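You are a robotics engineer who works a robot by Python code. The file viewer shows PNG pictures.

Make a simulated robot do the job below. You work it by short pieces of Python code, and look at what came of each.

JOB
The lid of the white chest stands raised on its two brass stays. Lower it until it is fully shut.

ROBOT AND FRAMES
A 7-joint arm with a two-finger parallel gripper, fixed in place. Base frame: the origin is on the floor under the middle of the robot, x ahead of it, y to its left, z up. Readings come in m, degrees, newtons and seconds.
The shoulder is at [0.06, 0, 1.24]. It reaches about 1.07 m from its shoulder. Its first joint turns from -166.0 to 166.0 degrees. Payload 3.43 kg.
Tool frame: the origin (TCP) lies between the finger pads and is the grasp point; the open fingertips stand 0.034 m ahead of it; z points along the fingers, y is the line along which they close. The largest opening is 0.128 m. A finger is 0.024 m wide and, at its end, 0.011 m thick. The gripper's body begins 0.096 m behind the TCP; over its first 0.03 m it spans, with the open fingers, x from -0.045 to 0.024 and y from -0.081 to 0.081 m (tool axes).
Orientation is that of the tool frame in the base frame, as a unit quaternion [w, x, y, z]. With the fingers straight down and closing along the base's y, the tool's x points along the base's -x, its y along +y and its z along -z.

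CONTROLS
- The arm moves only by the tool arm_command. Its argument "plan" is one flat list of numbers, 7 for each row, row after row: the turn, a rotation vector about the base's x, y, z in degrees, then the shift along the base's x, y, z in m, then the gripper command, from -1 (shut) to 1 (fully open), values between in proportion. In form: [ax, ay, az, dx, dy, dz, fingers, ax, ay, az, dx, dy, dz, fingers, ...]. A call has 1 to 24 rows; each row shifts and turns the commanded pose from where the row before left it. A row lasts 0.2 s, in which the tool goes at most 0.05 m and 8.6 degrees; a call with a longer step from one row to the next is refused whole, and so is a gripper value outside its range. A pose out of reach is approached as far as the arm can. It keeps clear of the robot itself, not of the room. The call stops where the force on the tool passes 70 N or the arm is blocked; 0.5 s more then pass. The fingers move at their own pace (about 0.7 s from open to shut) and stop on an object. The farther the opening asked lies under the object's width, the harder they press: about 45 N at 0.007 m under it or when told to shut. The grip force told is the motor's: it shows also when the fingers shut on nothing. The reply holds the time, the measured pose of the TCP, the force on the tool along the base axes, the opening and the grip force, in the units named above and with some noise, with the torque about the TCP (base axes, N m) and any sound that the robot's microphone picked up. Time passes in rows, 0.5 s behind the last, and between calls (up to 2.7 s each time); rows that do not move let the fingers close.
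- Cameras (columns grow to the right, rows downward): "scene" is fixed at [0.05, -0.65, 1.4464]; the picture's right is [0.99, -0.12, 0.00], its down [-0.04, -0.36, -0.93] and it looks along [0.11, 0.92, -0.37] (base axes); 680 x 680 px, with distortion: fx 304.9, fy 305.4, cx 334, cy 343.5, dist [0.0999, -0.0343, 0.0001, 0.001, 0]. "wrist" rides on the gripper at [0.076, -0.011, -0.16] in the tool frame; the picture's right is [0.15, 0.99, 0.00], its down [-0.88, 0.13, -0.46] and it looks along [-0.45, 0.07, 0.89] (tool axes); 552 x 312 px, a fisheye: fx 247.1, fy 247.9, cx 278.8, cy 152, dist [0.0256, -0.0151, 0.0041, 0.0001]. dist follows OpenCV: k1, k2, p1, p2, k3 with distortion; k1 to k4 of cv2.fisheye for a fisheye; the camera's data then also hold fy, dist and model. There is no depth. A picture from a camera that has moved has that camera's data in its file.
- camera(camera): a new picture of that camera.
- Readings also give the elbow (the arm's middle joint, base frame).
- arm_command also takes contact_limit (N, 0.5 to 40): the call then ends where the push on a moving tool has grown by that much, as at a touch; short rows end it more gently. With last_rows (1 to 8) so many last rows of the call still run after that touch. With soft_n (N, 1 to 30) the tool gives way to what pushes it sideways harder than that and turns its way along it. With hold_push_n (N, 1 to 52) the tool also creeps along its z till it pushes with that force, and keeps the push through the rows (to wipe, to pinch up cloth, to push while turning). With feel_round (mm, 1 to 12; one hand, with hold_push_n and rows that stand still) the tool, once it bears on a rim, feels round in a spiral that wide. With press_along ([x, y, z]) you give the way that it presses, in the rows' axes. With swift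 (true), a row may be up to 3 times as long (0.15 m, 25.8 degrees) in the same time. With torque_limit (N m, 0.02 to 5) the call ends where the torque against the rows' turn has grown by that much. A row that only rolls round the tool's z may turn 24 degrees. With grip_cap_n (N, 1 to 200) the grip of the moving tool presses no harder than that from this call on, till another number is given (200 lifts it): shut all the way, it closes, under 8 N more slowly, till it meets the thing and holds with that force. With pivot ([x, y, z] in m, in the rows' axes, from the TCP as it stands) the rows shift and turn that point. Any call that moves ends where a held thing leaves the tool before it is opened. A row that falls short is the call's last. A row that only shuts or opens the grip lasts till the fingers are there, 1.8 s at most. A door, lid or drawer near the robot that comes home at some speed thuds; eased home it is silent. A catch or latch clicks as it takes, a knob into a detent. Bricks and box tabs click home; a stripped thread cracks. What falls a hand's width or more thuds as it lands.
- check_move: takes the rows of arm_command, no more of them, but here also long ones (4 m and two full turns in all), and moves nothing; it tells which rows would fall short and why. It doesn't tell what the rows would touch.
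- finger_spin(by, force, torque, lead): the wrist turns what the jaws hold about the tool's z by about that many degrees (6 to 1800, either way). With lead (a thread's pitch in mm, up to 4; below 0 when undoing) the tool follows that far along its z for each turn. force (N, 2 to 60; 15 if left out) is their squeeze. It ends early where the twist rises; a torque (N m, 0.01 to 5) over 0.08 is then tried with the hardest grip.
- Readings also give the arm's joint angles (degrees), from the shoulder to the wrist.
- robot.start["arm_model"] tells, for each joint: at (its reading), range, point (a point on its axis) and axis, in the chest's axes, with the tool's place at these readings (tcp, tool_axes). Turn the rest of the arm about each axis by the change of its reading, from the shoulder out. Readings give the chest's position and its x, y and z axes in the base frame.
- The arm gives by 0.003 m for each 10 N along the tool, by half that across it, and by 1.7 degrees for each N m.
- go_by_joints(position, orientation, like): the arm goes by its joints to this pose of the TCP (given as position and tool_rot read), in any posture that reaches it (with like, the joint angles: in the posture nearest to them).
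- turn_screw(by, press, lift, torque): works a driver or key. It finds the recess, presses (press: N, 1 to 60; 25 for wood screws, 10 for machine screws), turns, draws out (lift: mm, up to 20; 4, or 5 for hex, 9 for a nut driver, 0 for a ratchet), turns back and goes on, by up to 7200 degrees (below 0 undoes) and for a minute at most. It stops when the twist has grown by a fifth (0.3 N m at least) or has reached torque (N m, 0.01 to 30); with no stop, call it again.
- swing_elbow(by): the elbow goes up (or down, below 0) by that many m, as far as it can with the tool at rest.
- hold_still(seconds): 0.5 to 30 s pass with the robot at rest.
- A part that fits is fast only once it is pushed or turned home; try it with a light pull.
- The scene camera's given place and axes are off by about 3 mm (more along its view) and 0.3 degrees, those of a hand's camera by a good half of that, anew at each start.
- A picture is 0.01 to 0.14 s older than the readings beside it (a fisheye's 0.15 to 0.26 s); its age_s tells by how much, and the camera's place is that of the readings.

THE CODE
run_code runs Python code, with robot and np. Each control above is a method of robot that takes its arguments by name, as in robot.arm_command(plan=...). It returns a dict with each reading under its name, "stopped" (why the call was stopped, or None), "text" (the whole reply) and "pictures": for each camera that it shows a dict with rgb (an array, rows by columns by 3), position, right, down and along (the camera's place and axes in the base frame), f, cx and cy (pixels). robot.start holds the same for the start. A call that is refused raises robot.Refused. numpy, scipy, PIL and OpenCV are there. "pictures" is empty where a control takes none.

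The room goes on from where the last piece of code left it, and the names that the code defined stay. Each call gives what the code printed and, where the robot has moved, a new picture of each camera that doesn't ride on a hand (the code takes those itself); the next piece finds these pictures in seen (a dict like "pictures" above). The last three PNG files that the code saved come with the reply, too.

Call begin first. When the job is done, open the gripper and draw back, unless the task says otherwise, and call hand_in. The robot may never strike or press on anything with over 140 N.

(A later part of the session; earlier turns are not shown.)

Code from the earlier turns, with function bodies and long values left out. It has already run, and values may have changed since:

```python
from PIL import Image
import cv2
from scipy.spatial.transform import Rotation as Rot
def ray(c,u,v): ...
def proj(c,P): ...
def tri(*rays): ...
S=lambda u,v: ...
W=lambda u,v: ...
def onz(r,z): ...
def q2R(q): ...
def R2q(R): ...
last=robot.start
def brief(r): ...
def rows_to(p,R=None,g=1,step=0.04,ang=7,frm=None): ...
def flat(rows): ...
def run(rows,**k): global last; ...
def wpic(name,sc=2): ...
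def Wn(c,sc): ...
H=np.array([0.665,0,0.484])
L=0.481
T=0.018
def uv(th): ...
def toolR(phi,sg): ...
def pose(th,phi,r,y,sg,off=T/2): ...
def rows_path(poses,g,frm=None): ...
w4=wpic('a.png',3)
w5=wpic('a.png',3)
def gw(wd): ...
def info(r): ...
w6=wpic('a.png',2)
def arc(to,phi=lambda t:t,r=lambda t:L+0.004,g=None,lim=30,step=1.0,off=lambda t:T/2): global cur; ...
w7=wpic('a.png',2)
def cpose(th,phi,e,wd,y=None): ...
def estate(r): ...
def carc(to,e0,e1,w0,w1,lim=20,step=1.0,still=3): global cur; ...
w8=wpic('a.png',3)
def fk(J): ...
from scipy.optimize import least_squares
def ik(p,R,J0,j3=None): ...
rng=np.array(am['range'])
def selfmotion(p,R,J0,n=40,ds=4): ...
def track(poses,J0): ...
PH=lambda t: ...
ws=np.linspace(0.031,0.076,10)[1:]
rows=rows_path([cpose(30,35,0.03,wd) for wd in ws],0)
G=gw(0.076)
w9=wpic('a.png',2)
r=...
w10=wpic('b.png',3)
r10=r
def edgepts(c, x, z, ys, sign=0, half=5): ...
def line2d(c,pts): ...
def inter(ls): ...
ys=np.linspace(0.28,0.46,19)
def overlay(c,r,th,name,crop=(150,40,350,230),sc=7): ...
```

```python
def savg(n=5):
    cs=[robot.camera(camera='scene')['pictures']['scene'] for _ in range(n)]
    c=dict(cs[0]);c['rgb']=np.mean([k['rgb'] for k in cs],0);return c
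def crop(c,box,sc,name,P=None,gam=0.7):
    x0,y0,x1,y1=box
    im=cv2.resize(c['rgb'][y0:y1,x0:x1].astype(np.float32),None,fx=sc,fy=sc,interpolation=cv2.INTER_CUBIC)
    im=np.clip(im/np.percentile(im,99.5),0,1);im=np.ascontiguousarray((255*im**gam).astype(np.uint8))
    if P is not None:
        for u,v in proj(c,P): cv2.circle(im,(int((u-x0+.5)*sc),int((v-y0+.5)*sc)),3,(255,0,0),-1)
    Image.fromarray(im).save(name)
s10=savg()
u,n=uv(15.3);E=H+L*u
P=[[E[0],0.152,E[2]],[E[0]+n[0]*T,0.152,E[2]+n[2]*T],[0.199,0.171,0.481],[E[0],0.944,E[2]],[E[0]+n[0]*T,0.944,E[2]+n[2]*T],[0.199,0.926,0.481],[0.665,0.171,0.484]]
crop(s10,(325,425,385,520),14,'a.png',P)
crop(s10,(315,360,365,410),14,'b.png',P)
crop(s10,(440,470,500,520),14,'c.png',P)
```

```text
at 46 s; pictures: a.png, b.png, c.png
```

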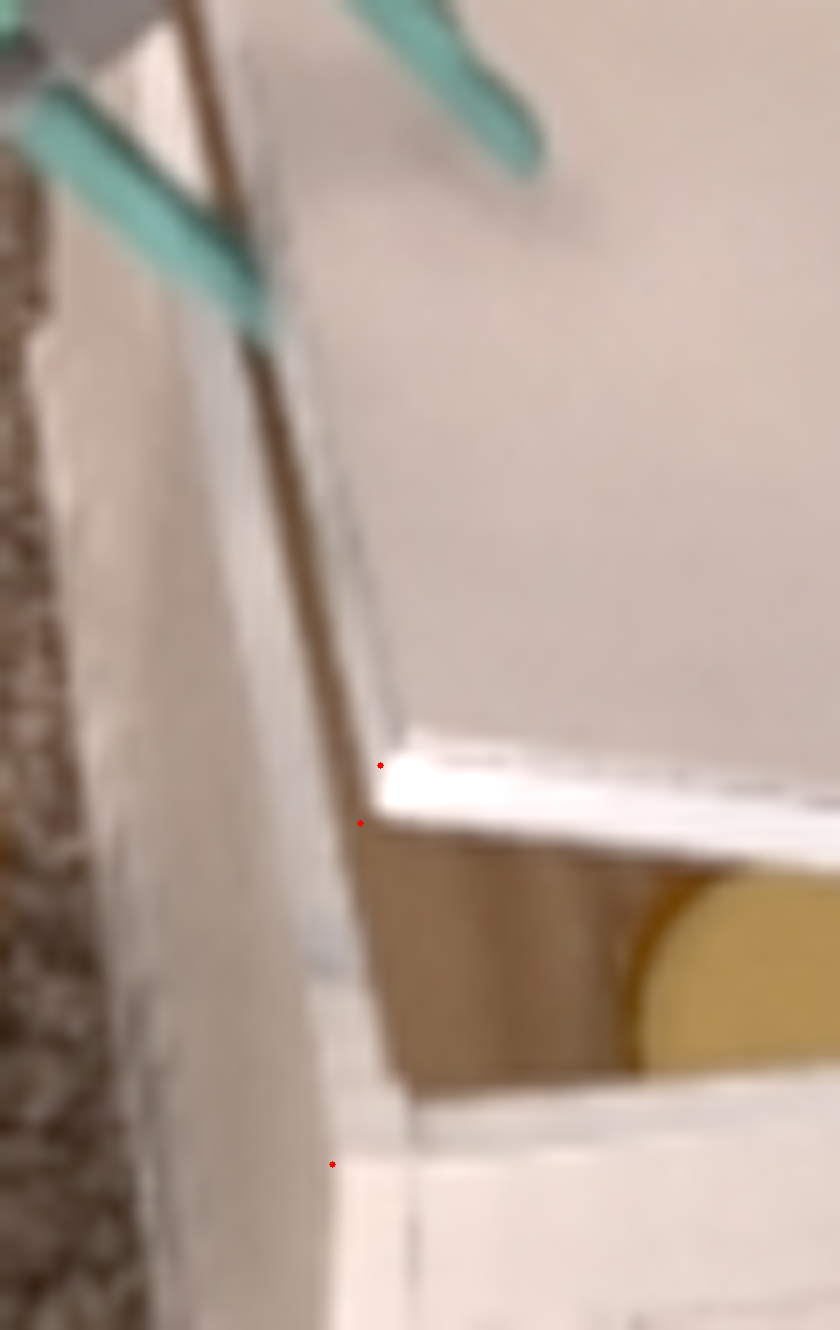

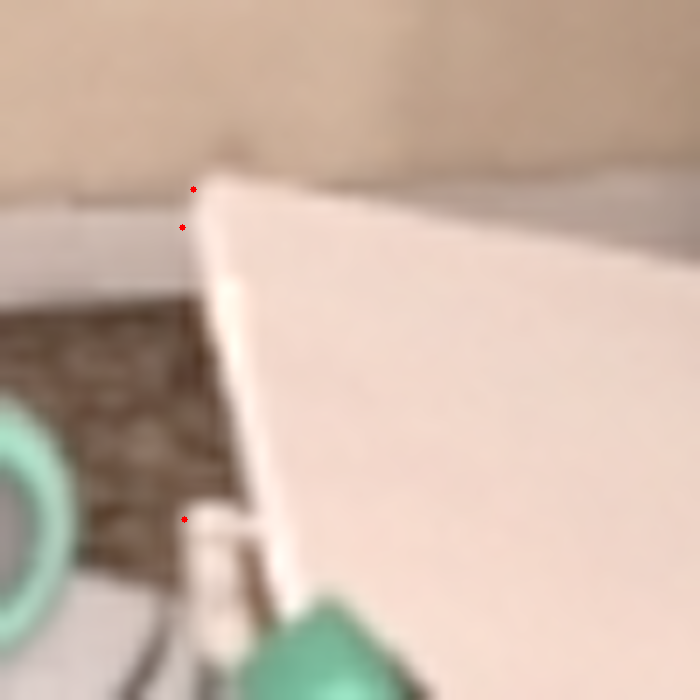

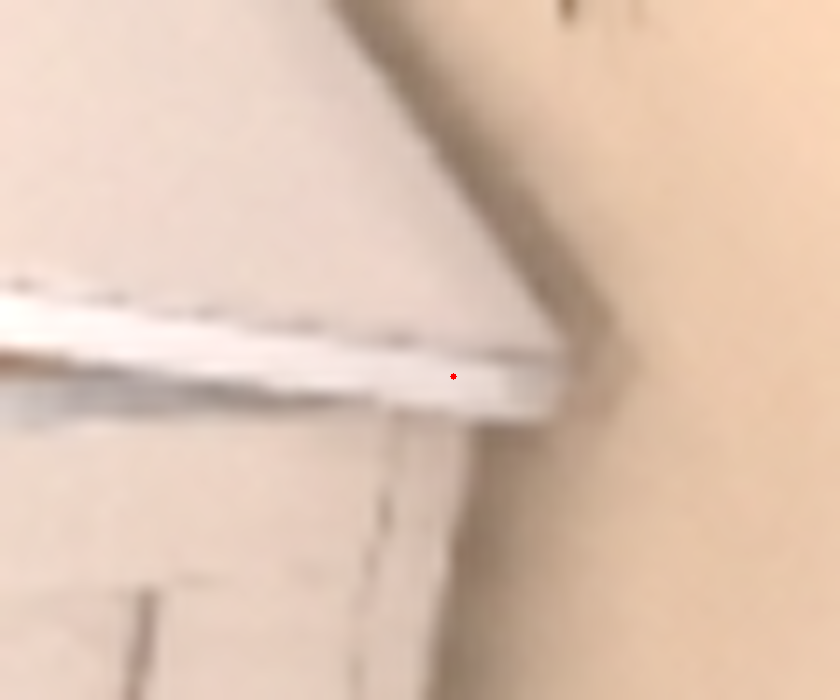

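```python
r=carc(11,0.03,0.03,0.076,0.076,lim=15)
w11=wpic('a.png',3);r11=r
if not r['stopped']: r=carc(6,0.03,0.03,0.076,0.076,lim=15)
r12=robot.hold_still(seconds=0.5);brief(r12);print(estate(r12))
w12=wpic('a.png',3)
overlay(w12,r12,6,'b.png')
s12=savg()
u,n=uv(5.5);E=H+L*u
P=[[E[0],0.152,E[2]],[E[0]+n[0]*T,0.152,E[2]+n[2]*T],[0.199,0.171,0.481],list(estate(r12))]
crop(s12,(320,440,380,530),14,'c.png',P)
```

```text
t 48.8 p [0.2202, 0.3494, 0.6026] q [0.234, 0.667, 0.667, 0.236] F [-7.0, -0.4, -12.7] T [0.16, -0.03, -0.11] w 0.0774 g 7.4 J [-146.8, 62.4, 136.1, 105.5, -70.0, -25.1, 126.3] el [-0.2372, 0.2241, 1.0114] stop None
   tip [0.2114 0.3495 0.5519] ['mean force: [-7.4, 0.39, -11.86]']
t 51.2 p [0.2136, 0.3492, 0.5608] q [0.236, 0.666, 0.667, 0.237] F [-7.5, 1.3, -12.0] T [0.03, -0.04, -0.03] w 0.0773 g 6.9 J [-145.0, 60.5, 138.7, 98.9, -76.9, -20.4, 134.6] el [-0.2225, 0.2297, 0.9987] stop None
   tip [0.205  0.3492 0.51  ] ['mean force: [-6.95, 0.59, -11.95]']
t 51.8 p [0.2135, 0.3492, 0.5607] q [0.236, 0.666, 0.667, 0.237] F [-7.3, 0.2, -12.7] T [0.18, -0.07, -0.14] w 0.0774 g 7.0 J [-145.0, 60.5, 138.7, 98.9, -76.9, -20.5, 134.6] el [-0.2225, 0.2297, 0.9987] stop None
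[0.2048863  0.34922811 0.50991129]
at 52 s; pictures: scene, a.png, b.png, c.png
```

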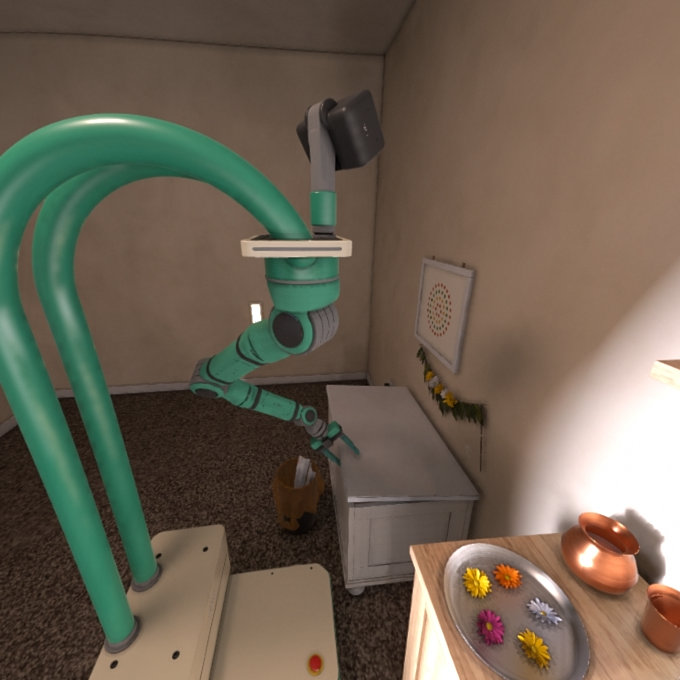

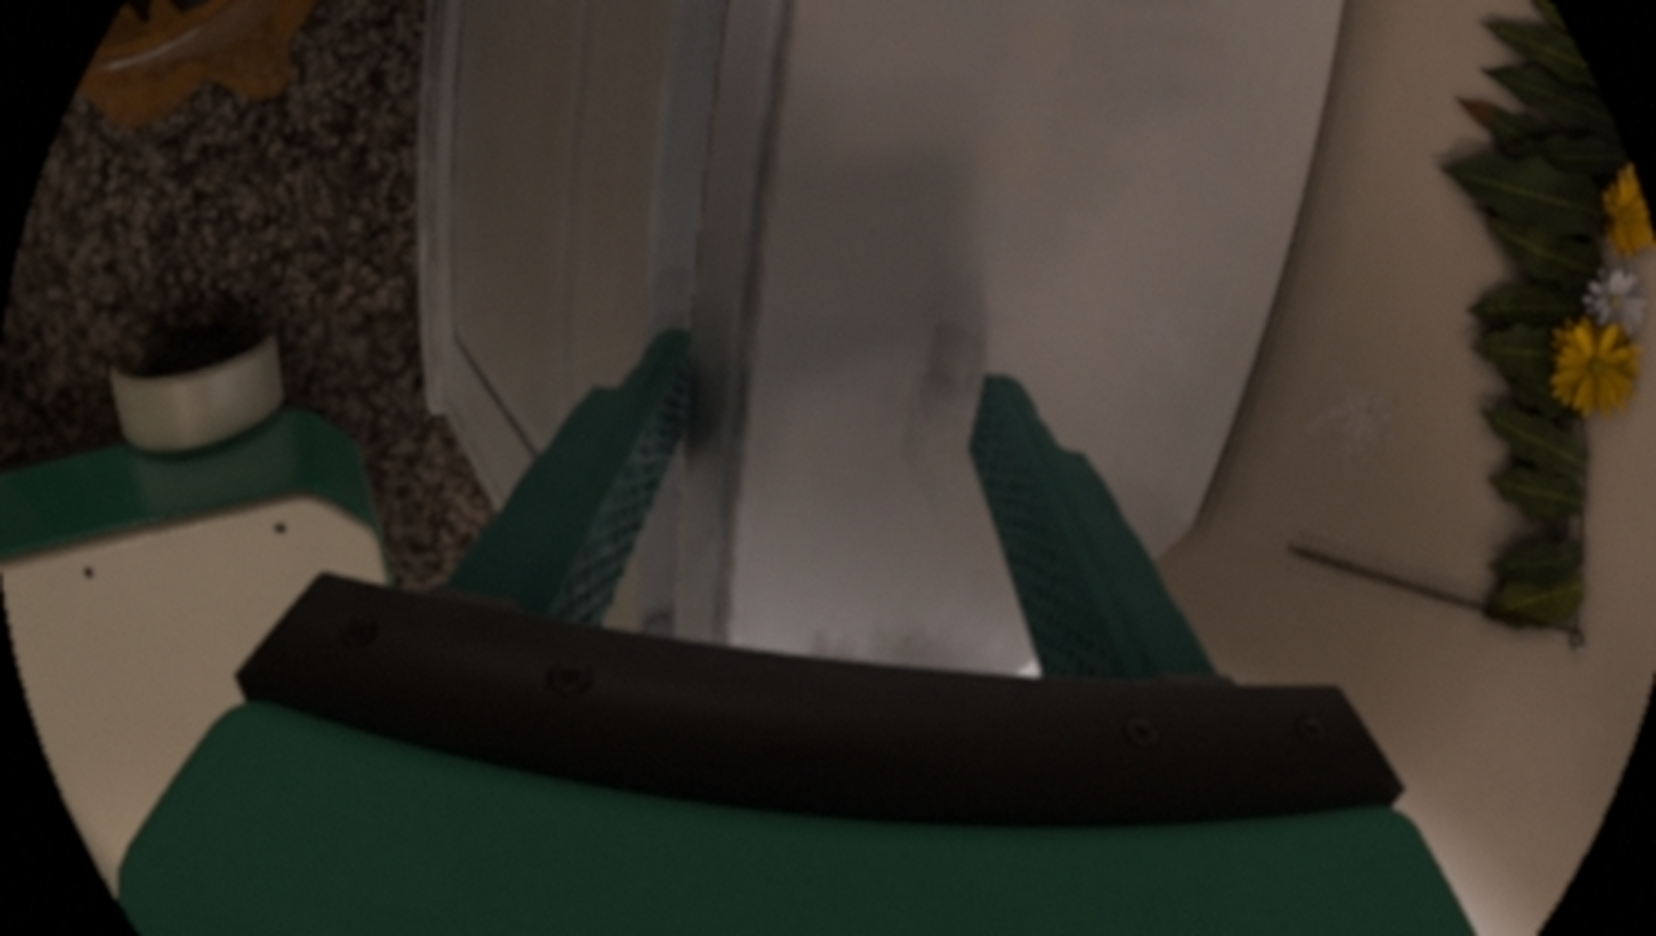

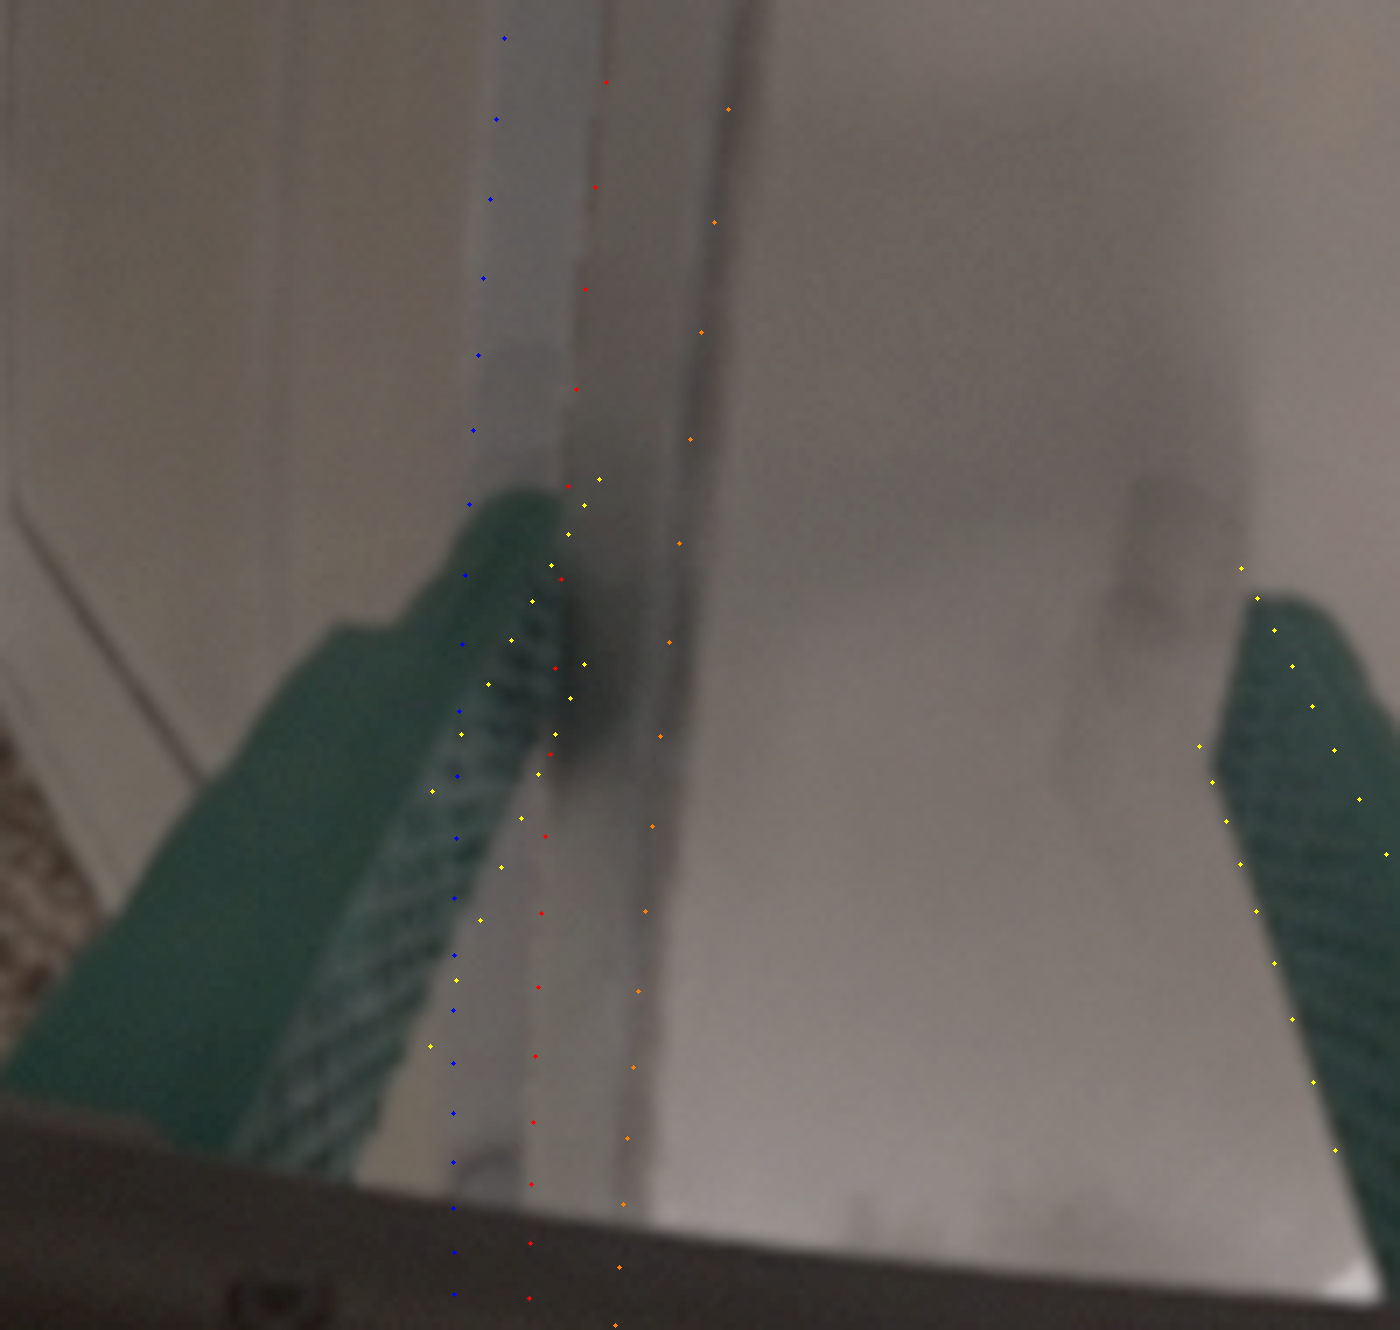

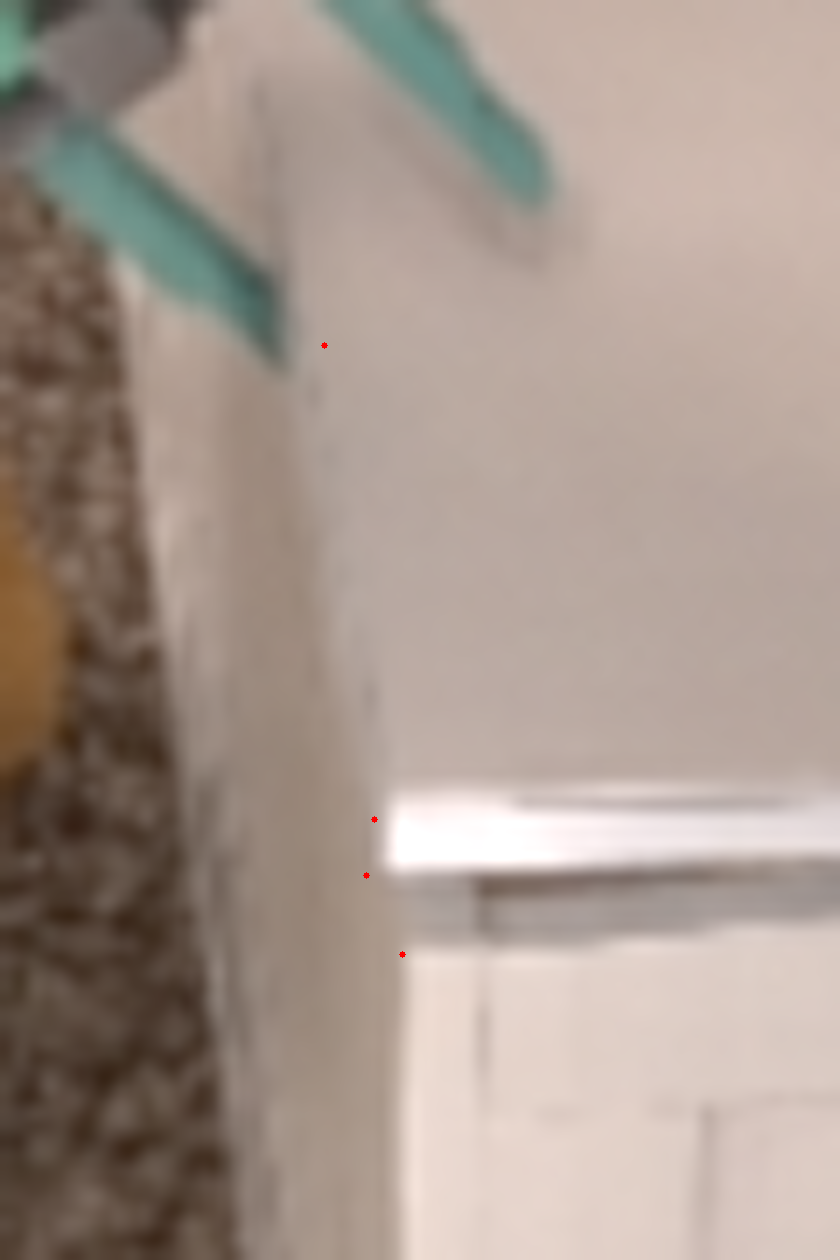

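```python
def mf(r):
    for l in r['text'].split('\n'):
        if l.startswith('mean force'): return np.array(eval(l.split(':')[1]))
    return np.array(r['wrist_force'])
def extra(r): return [l for l in r['text'].split('\n') if not l.startswith(('time_s','position','tool_rot','wrist_','width','gripper_f','joint','elbow','chest','mean force'))]
def tipto(x,z,step=0.002,lim=8,still=4):
    global last
    t=estate(last);d=np.array([x-t[0],0,z-t[2]]);n=int(max(1,np.ceil(np.linalg.norm(d)/step)))
    last=robot.arm_command(plan=flat([[0,0,0]+list(d/n)+[G]]*n+[[0]*6+[G]]*still),contact_limit=lim)
    print('tip',estate(last).round(4),'F',mf(last),'w',last['width'],'g',last['gripper_force'],'J',last['joint angles'],last['stopped'],extra(last));return last
last=r12
r=tipto(0.202,0.500)
if not r['stopped']: r=tipto(0.1995,0.492)
w13=wpic('a.png',2);r13=r
overlay(w13,r13,3,'b.png')
s13=savg()
crop(s13,(320,440,380,530),14,'c.png',[[0.199,0.171,0.481],list(estate(r13))])
```

```text
tip [0.2013 0.3495 0.4991] F [ -8.1    0.37 -13.07] w 0.0776 g 6.9 J [-144.5, 60.0, 139.3, 97.1, -79.2, -19.4, 137.2] None []
tip [0.199  0.35   0.4919] F [ -7.7    0.25 -13.45] w 0.0776 g 7.1 J [-144.3, 59.7, 139.6, 95.8, -80.9, -18.9, 139.2] None []
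at 56 s; pictures: scene, a.png, b.png, c.png
```

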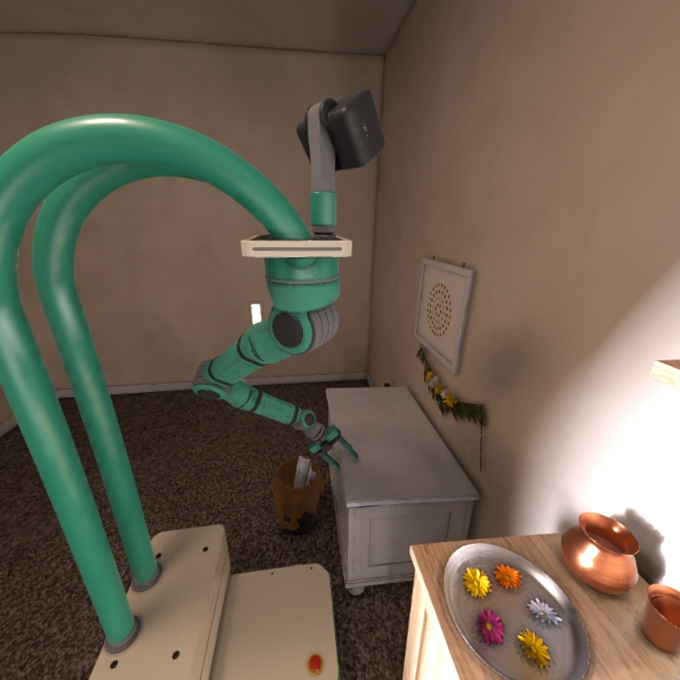

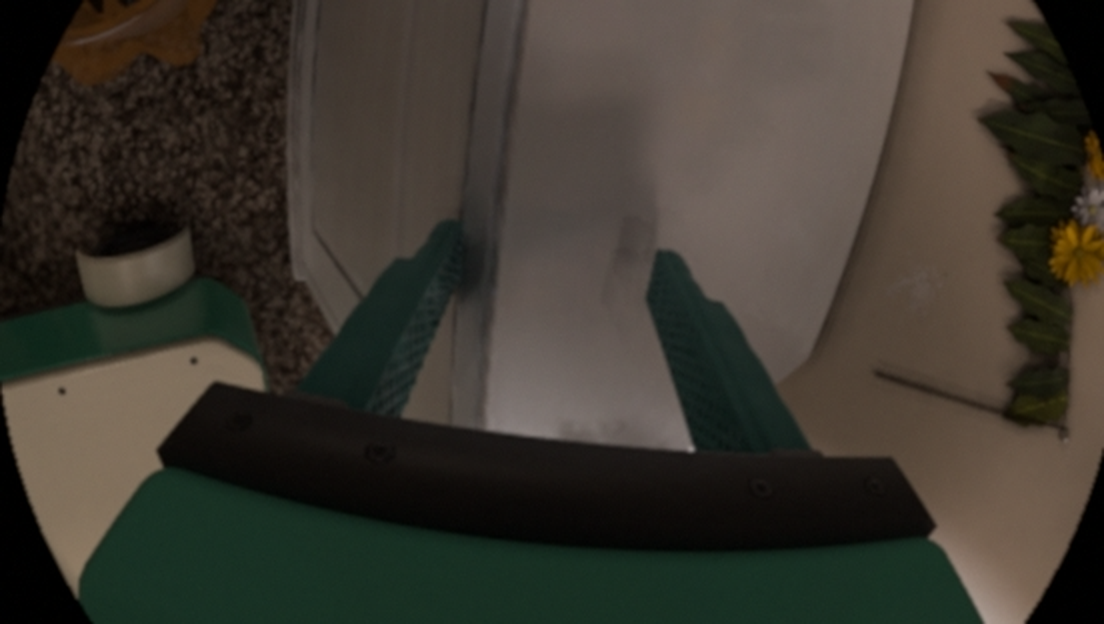

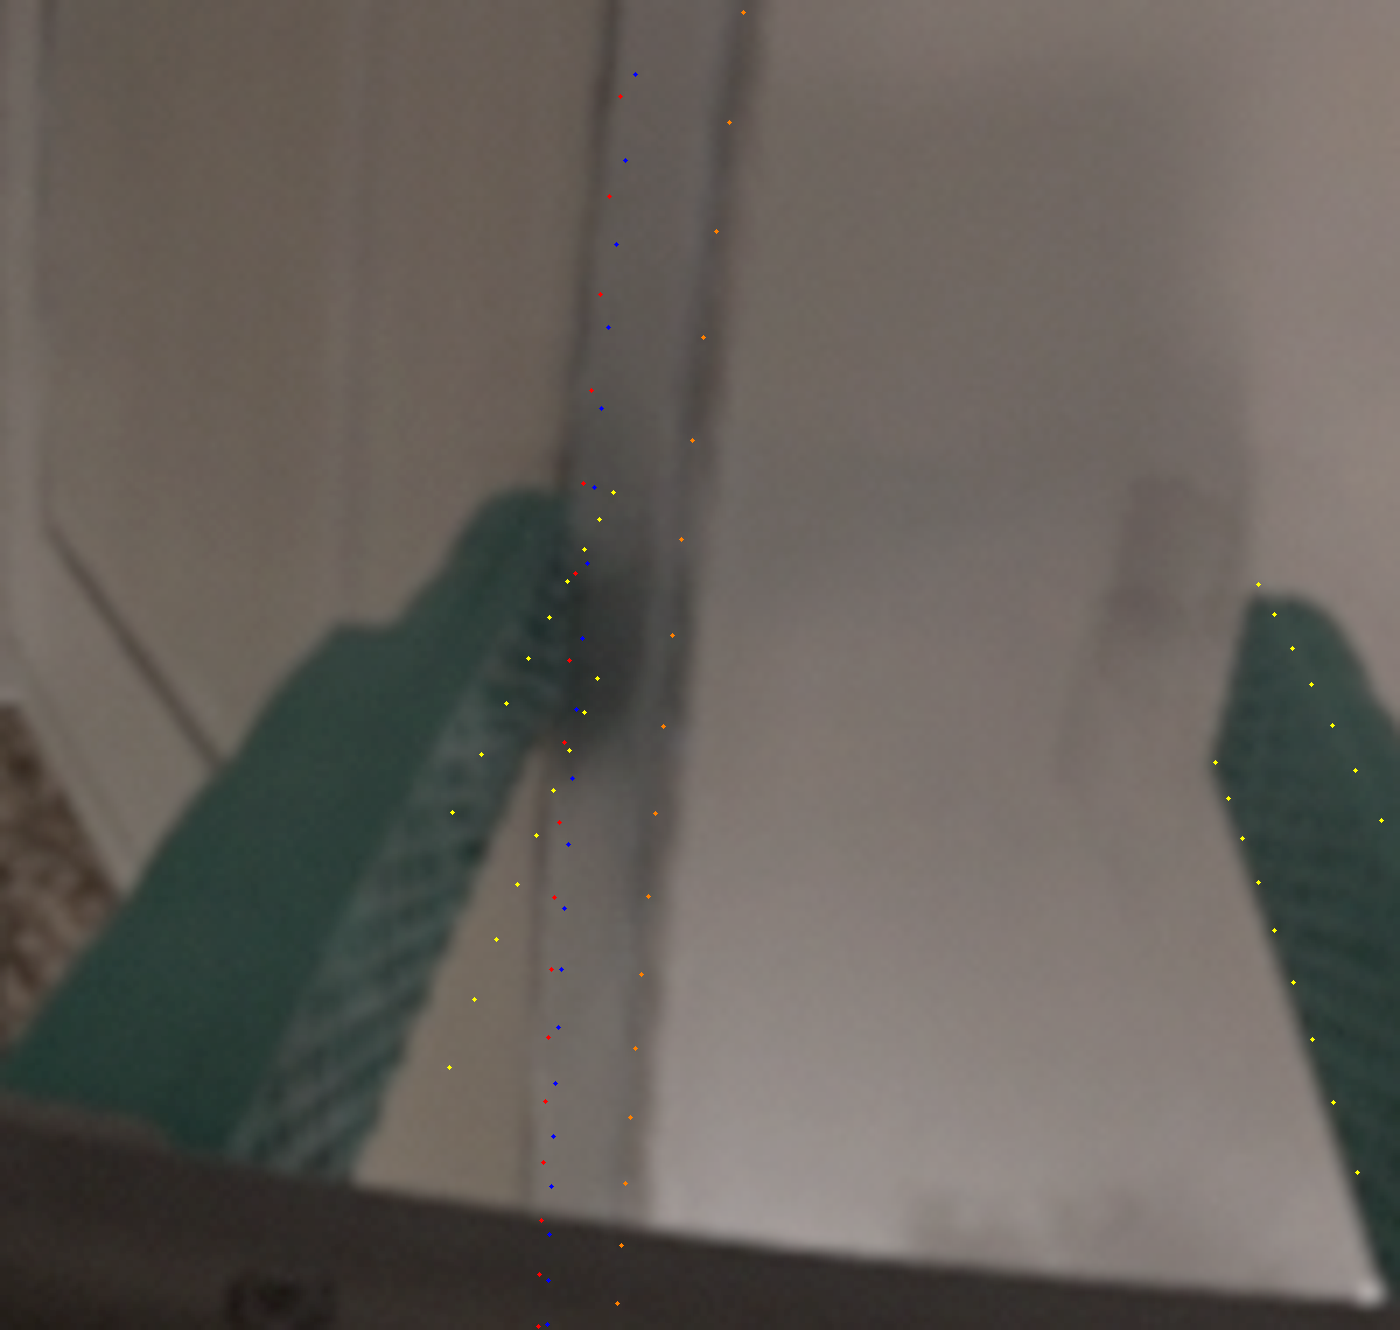

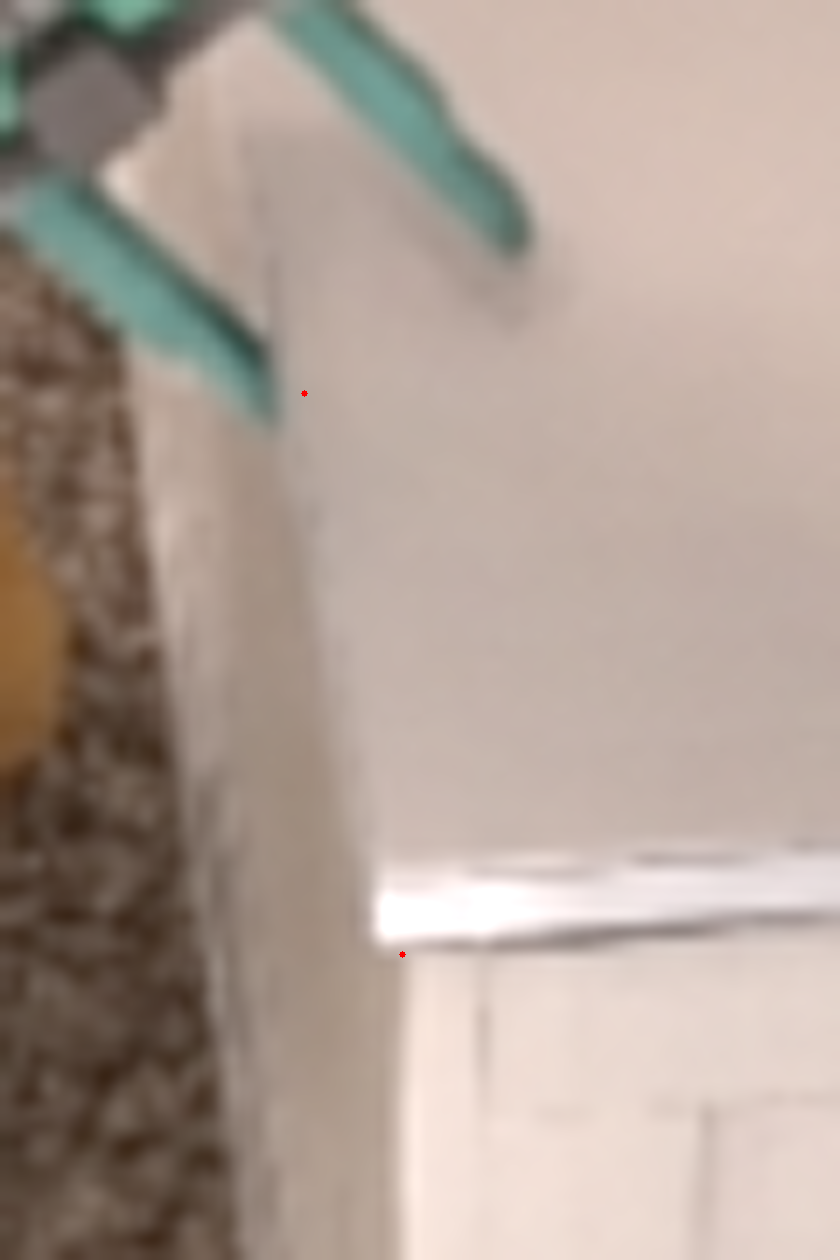

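```python
for z in (0.487,0.483,0.479,0.475,0.472,0.469):
    r=tipto(0.198,z,step=0.0013,lim=6)
    if r['stopped'] or mf(r)[2]>-9.5: break
w14=wpic('a.png',2);r14=r
s14=savg()
crop(s14,(320,440,380,530),14,'c.png',[[0.199,0.171,0.481],list(estate(r14))])
```

```text
tip [0.1951 0.3492 0.484 ] F [ -8.1  -0.3 -12.6] w 0.0776 g 7.0 J [-144.1, 59.3, 140.0, 94.7, -81.8, -18.7, 140.4] stopped in row 5: the force on the tool changed by as much as was asked; the commanded pose now lies on the row's line, as far along as the tool got ["stopped in row 5: the force on the tool changed by as much as was asked; the commanded pose now lies on the row's line, as far along as the tool got"]
at 57 s; pictures: scene, a.png, c.png
```

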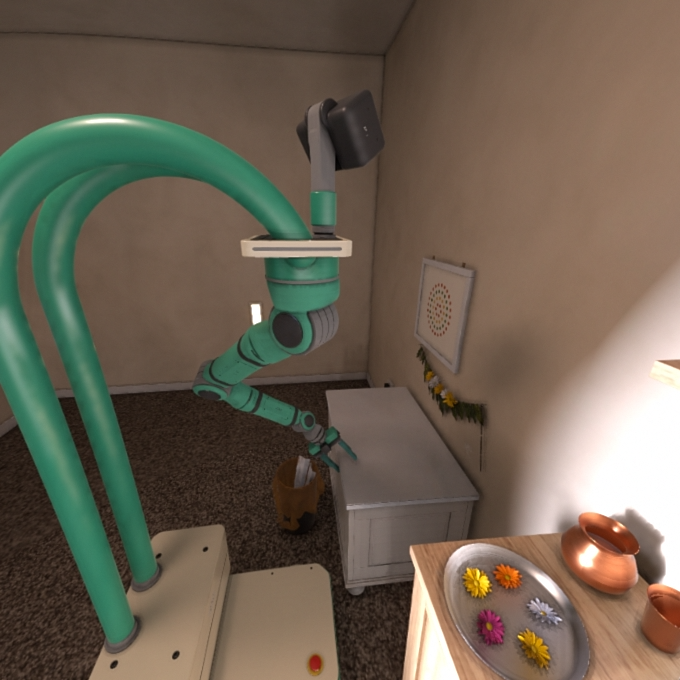

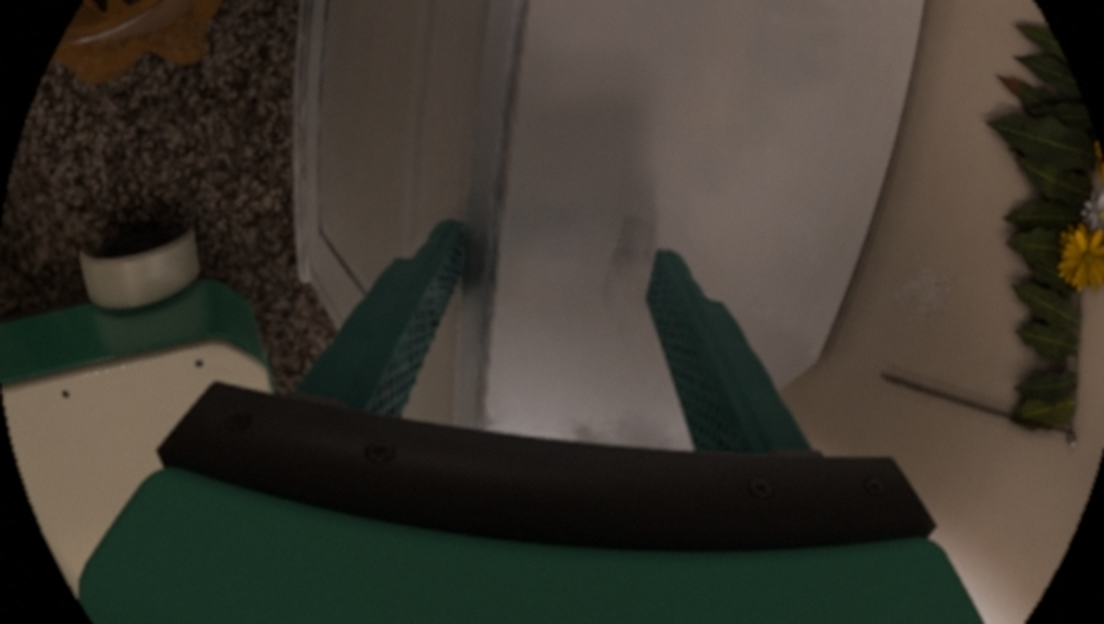

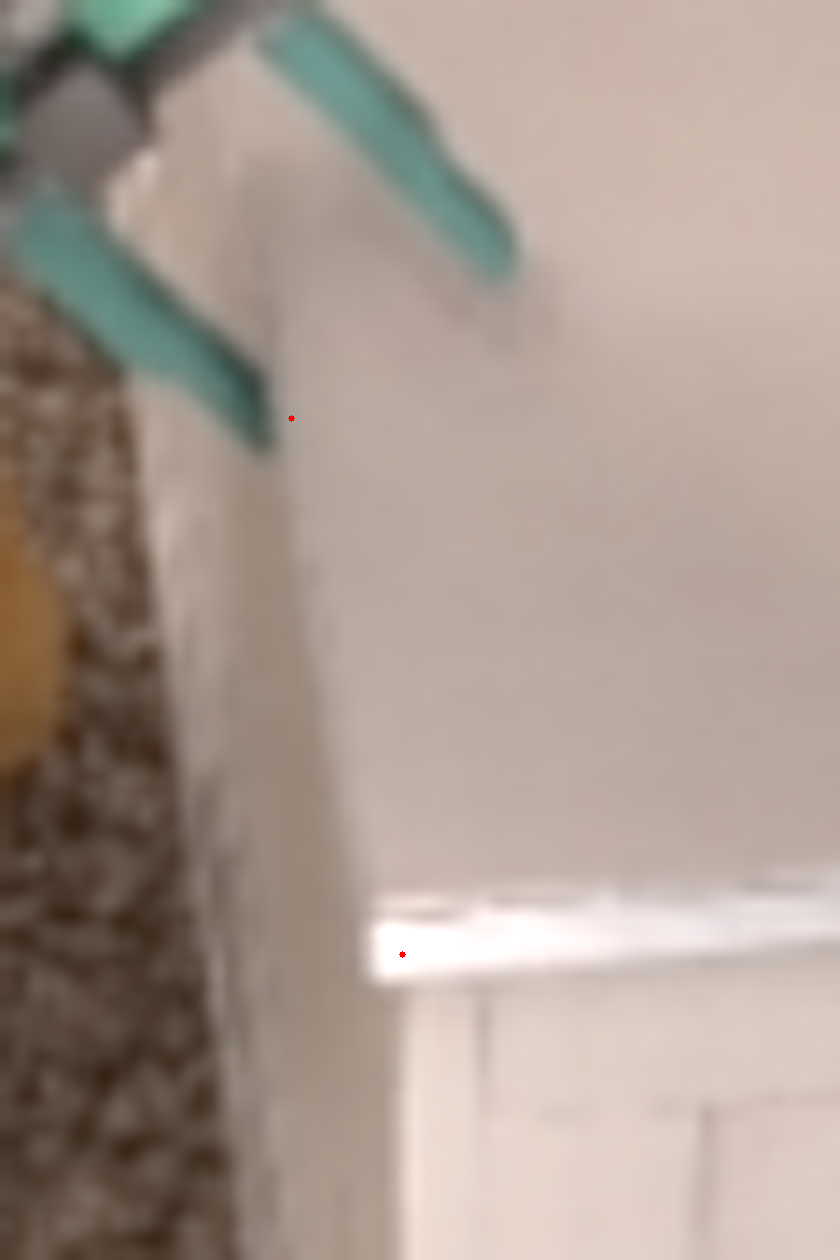

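```python
for z in (0.482,0.480,0.478,0.476,0.474,0.472,0.470,0.468,0.466):
    r=tipto(0.196,z,step=0.001,lim=25)
    if r['stopped'] or mf(r)[2]>-3: break
w15=wpic('a.png',2);r15=r
s15=savg()
crop(s15,(320,440,380,530),14,'c.png',[[0.199,0.171,0.481],list(estate(r15))])
```

```text
tip [0.1941 0.3492 0.4817] F [ -8.54  -1.3  -13.23] w 0.0777 g 7.4 J [-143.9, 59.2, 140.0, 94.4, -81.5, -18.7, 140.2] None []
tip [0.1947 0.3481 0.4793] F [-12.08  -1.49 -13.66] w 0.0782 g 8.9 J [-143.6, 59.0, 140.0, 94.1, -80.8, -18.8, 139.5] None []
tip [0.1946 0.3481 0.4793] F [-13.73  -3.26  -8.46] w 0.0781 g 8.0 J [-143.5, 59.0, 139.9, 94.1, -80.2, -19.0, 138.8] None []
tip [0.1966 0.3506 0.4786] F [-14.16  -2.19  -4.57] w 0.0778 g 7.1 J [-143.2, 58.8, 139.8, 93.8, -80.4, -19.0, 138.9] None []
tip [0.1983 0.3503 0.4739] F [-9.3   0.94 -2.86] w 0.077 g 4.7 J [-143.2, 58.3, 139.9, 93.0, -81.8, -18.3, 140.7] None []
at 66 s; pictures: scene, a.png, c.png
```

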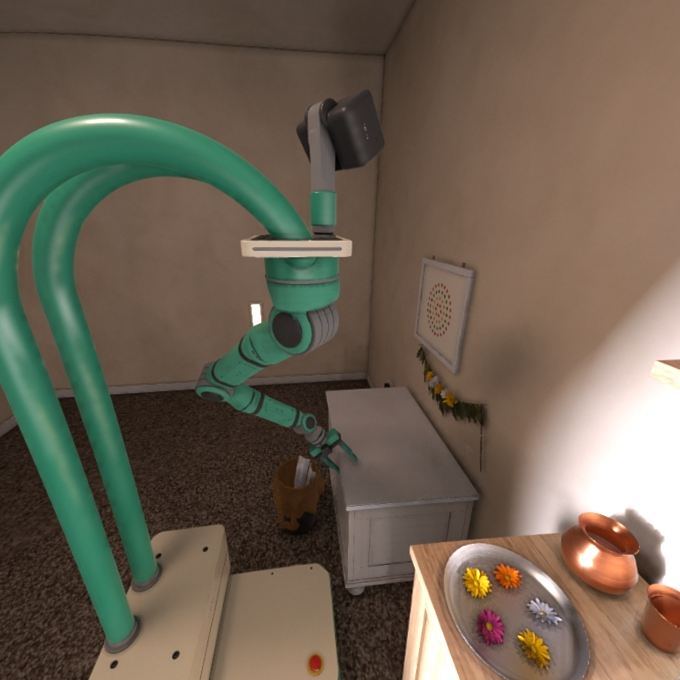

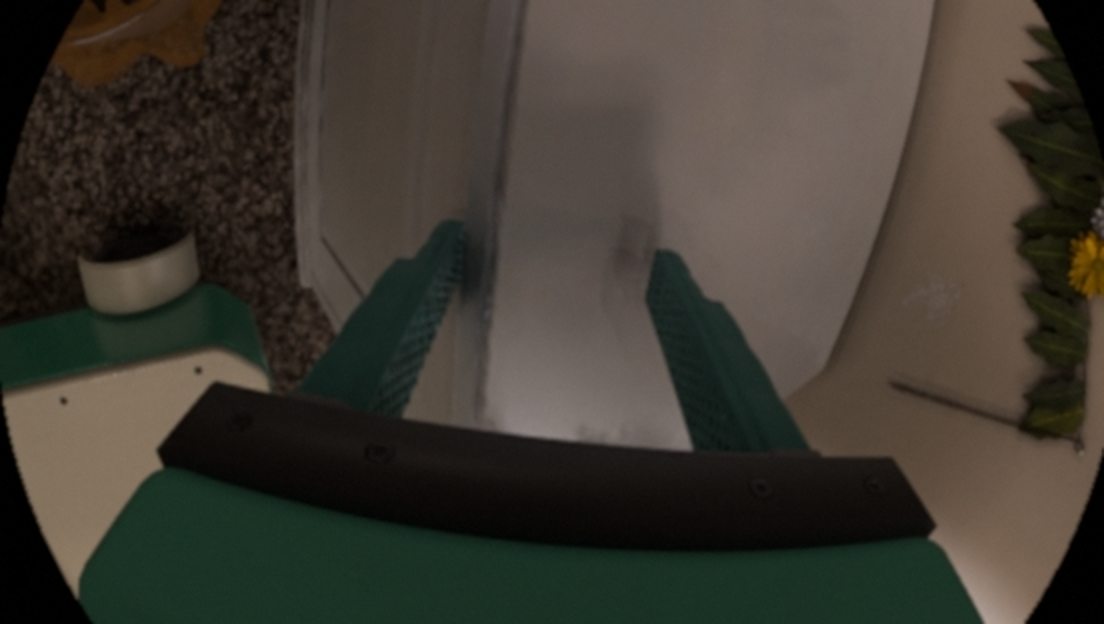

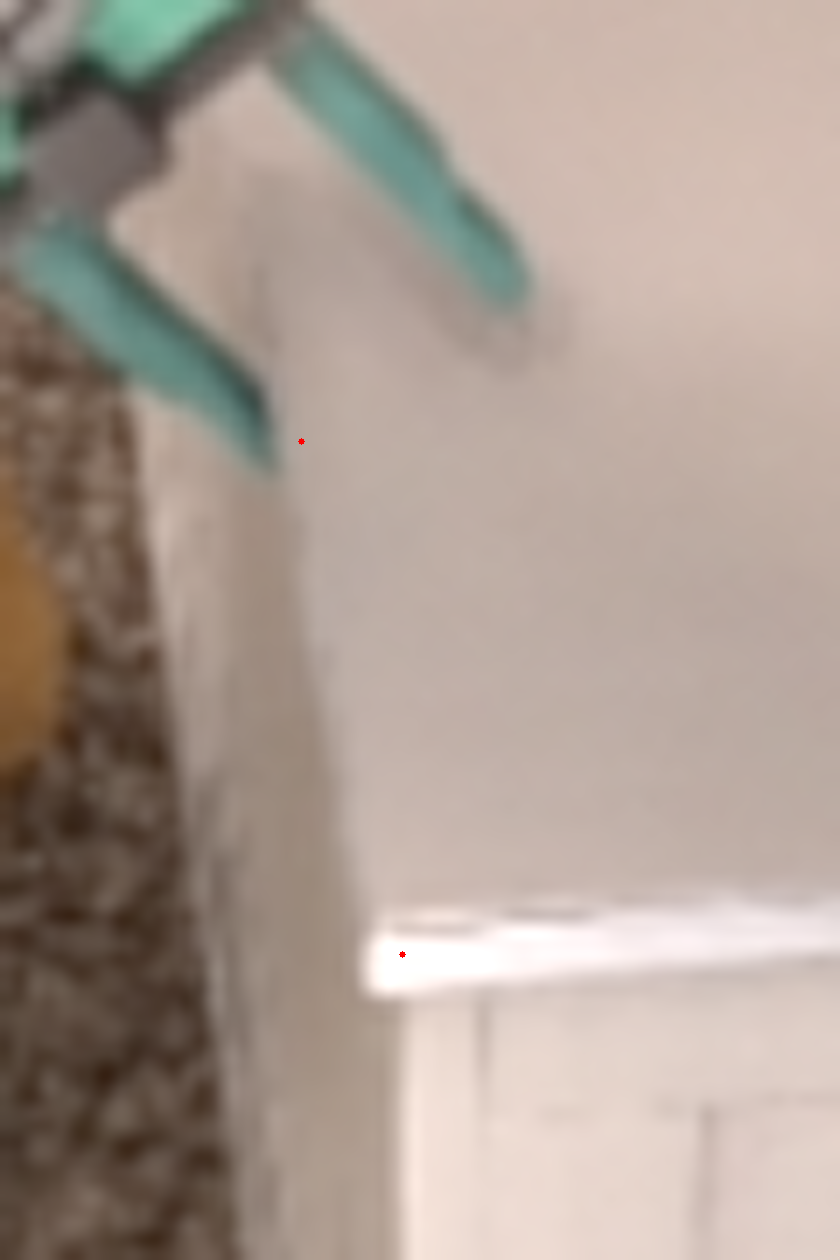

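```python
def rel(dx,dz,n,lim=25,g=None):
    global last
    g=G if g is None else g
    last=robot.arm_command(plan=flat([[0,0,0,dx/n,0,dz/n,g]]*n+[[0]*6+[g]]*4),contact_limit=lim)
    print('tip',estate(last).round(4),'F',mf(last),'w',last['width'],'g',last['gripper_force'],last['stopped'],extra(last));return last
rel(-0.003,-0.001,3)
rel(-0.003,-0.001,3)
rel(-0.006,0,4)
rel(-0.015,0,5)
w16=wpic('a.png',2);r16=last
s16=savg()
crop(s16,(320,440,380,530),14,'c.png',[[0.199,0.171,0.481],list(estate(r16))])
```

```text
tip [0.1986 0.3503 0.4735] F [-4.43  1.57 -2.93] w 0.0767 g 2.6 None []
tip [0.1979 0.3491 0.4739] F [0.01 0.06 0.04] w 0.076 g 0.0 None []
tip [0.192  0.3495 0.4731] F [0.1  0.23 0.03] w 0.076 g 0.0 None []
tip [0.1763 0.3486 0.4738] F [ 0.25 -0.13 -0.07] w 0.076 g 0.0 None []
at 73 s; pictures: scene, a.png, c.png
```

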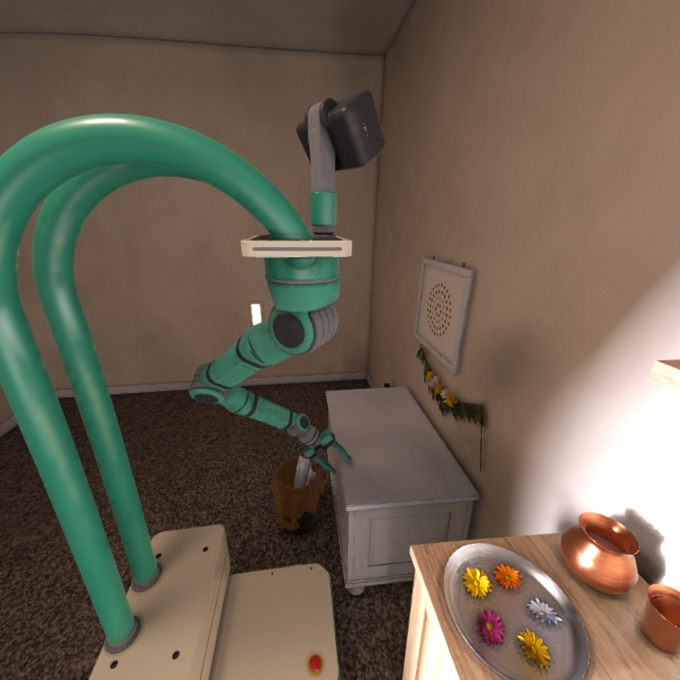

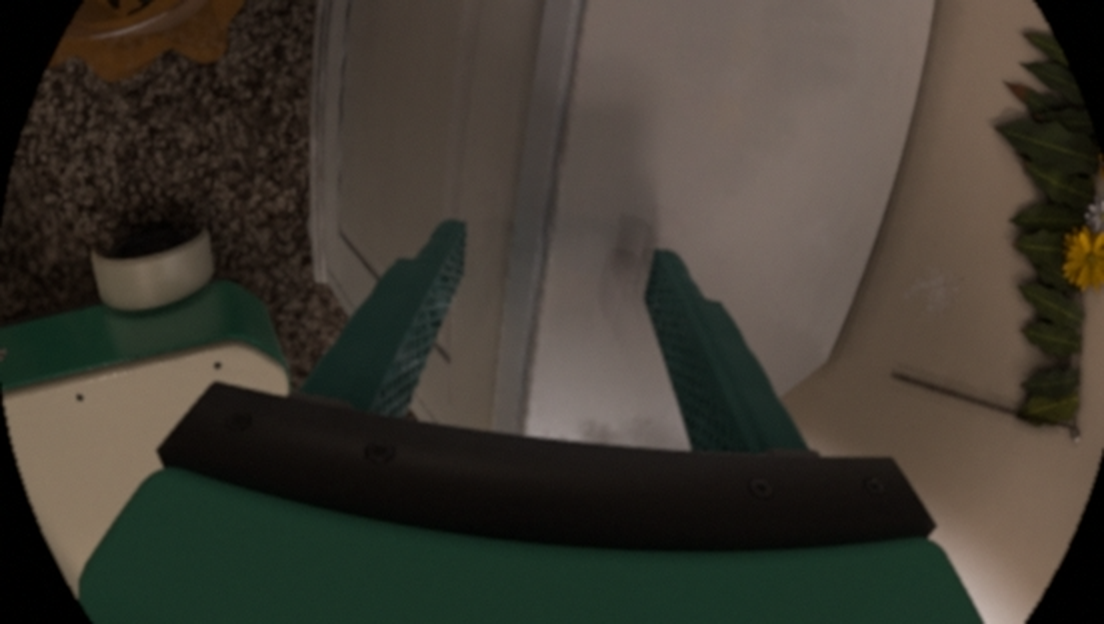

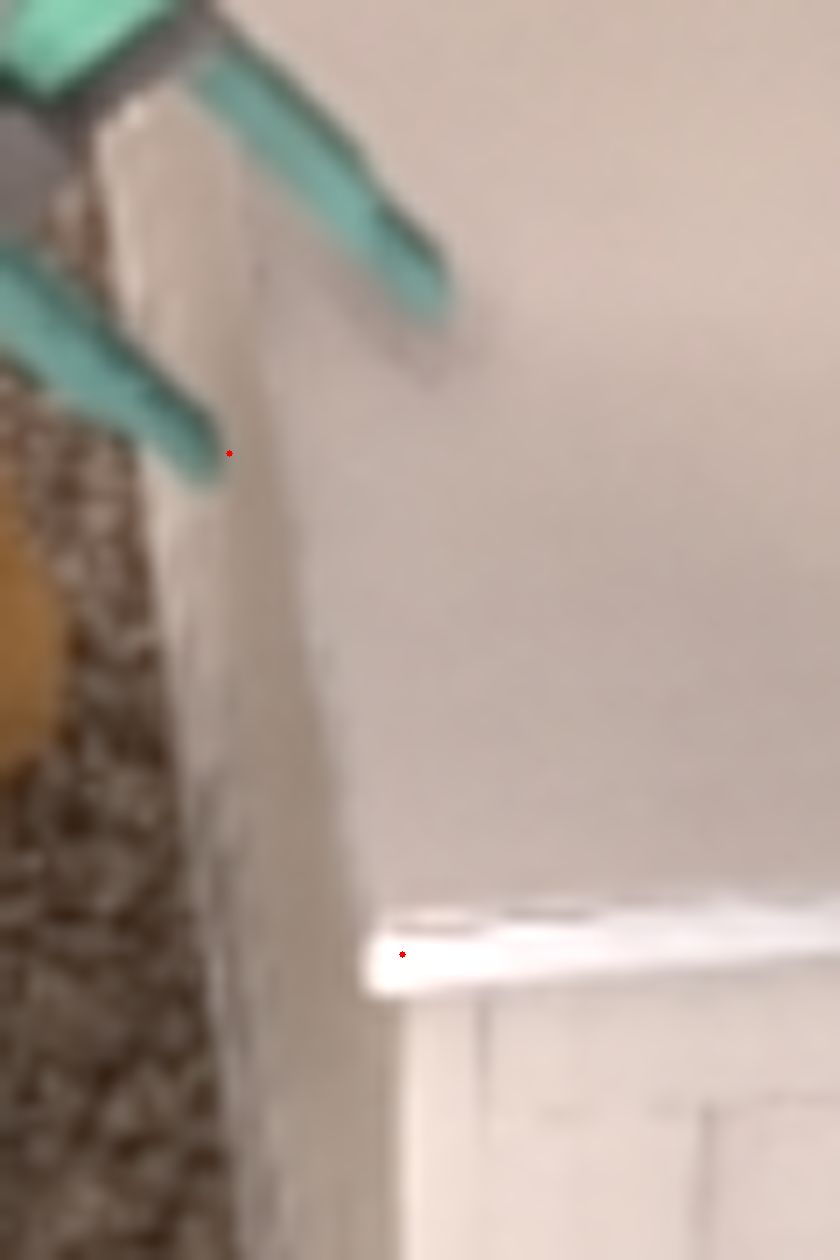

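```python
s16=savg(8)
crop(s16,(335,475,495,560),8,'a.png')
im=s16['rgb'].mean(2)
def ony(r,y):
    o,d=r;return (o+d*(y-o[1])/d[1]).round(4)
for u in range(352,478,12):
    col=im[485:515,u-2:u+3].mean(1);g=np.gradient(col)
    k=int(np.argmin(g[2:-2]))+2;d=(g[k-1]-g[k+1])/(2*(g[k-1]-2*g[k]+g[k+1]))
    print(u,round(485+k+d,2),ony(ray(s16,u,485+k+d),0.156),round(g[k],1))
```

```text
352 509.83 [0.21   0.156  0.4868] -21.2
364 508.78 [0.2535 0.156  0.4861] -16.9
376 507.7 [0.2973 0.156  0.4857] -15.4
388 506.53 [0.3414 0.156  0.4859] -11.7
400 505.34 [0.3858 0.156  0.4864] -7.6
412 504.43 [0.4304 0.156  0.4857] -11.2
424 503.55 [0.4753 0.156  0.4851] -7.6
436 502.44 [0.5203 0.156  0.4857] -10.1
448 501.73 [0.5657 0.156  0.4845] -10.4
460 500.68 [0.611 0.156 0.485] -9.0
472 499.91 [0.6566 0.156  0.4843] -15.2
at 73 s; pictures: a.png
```

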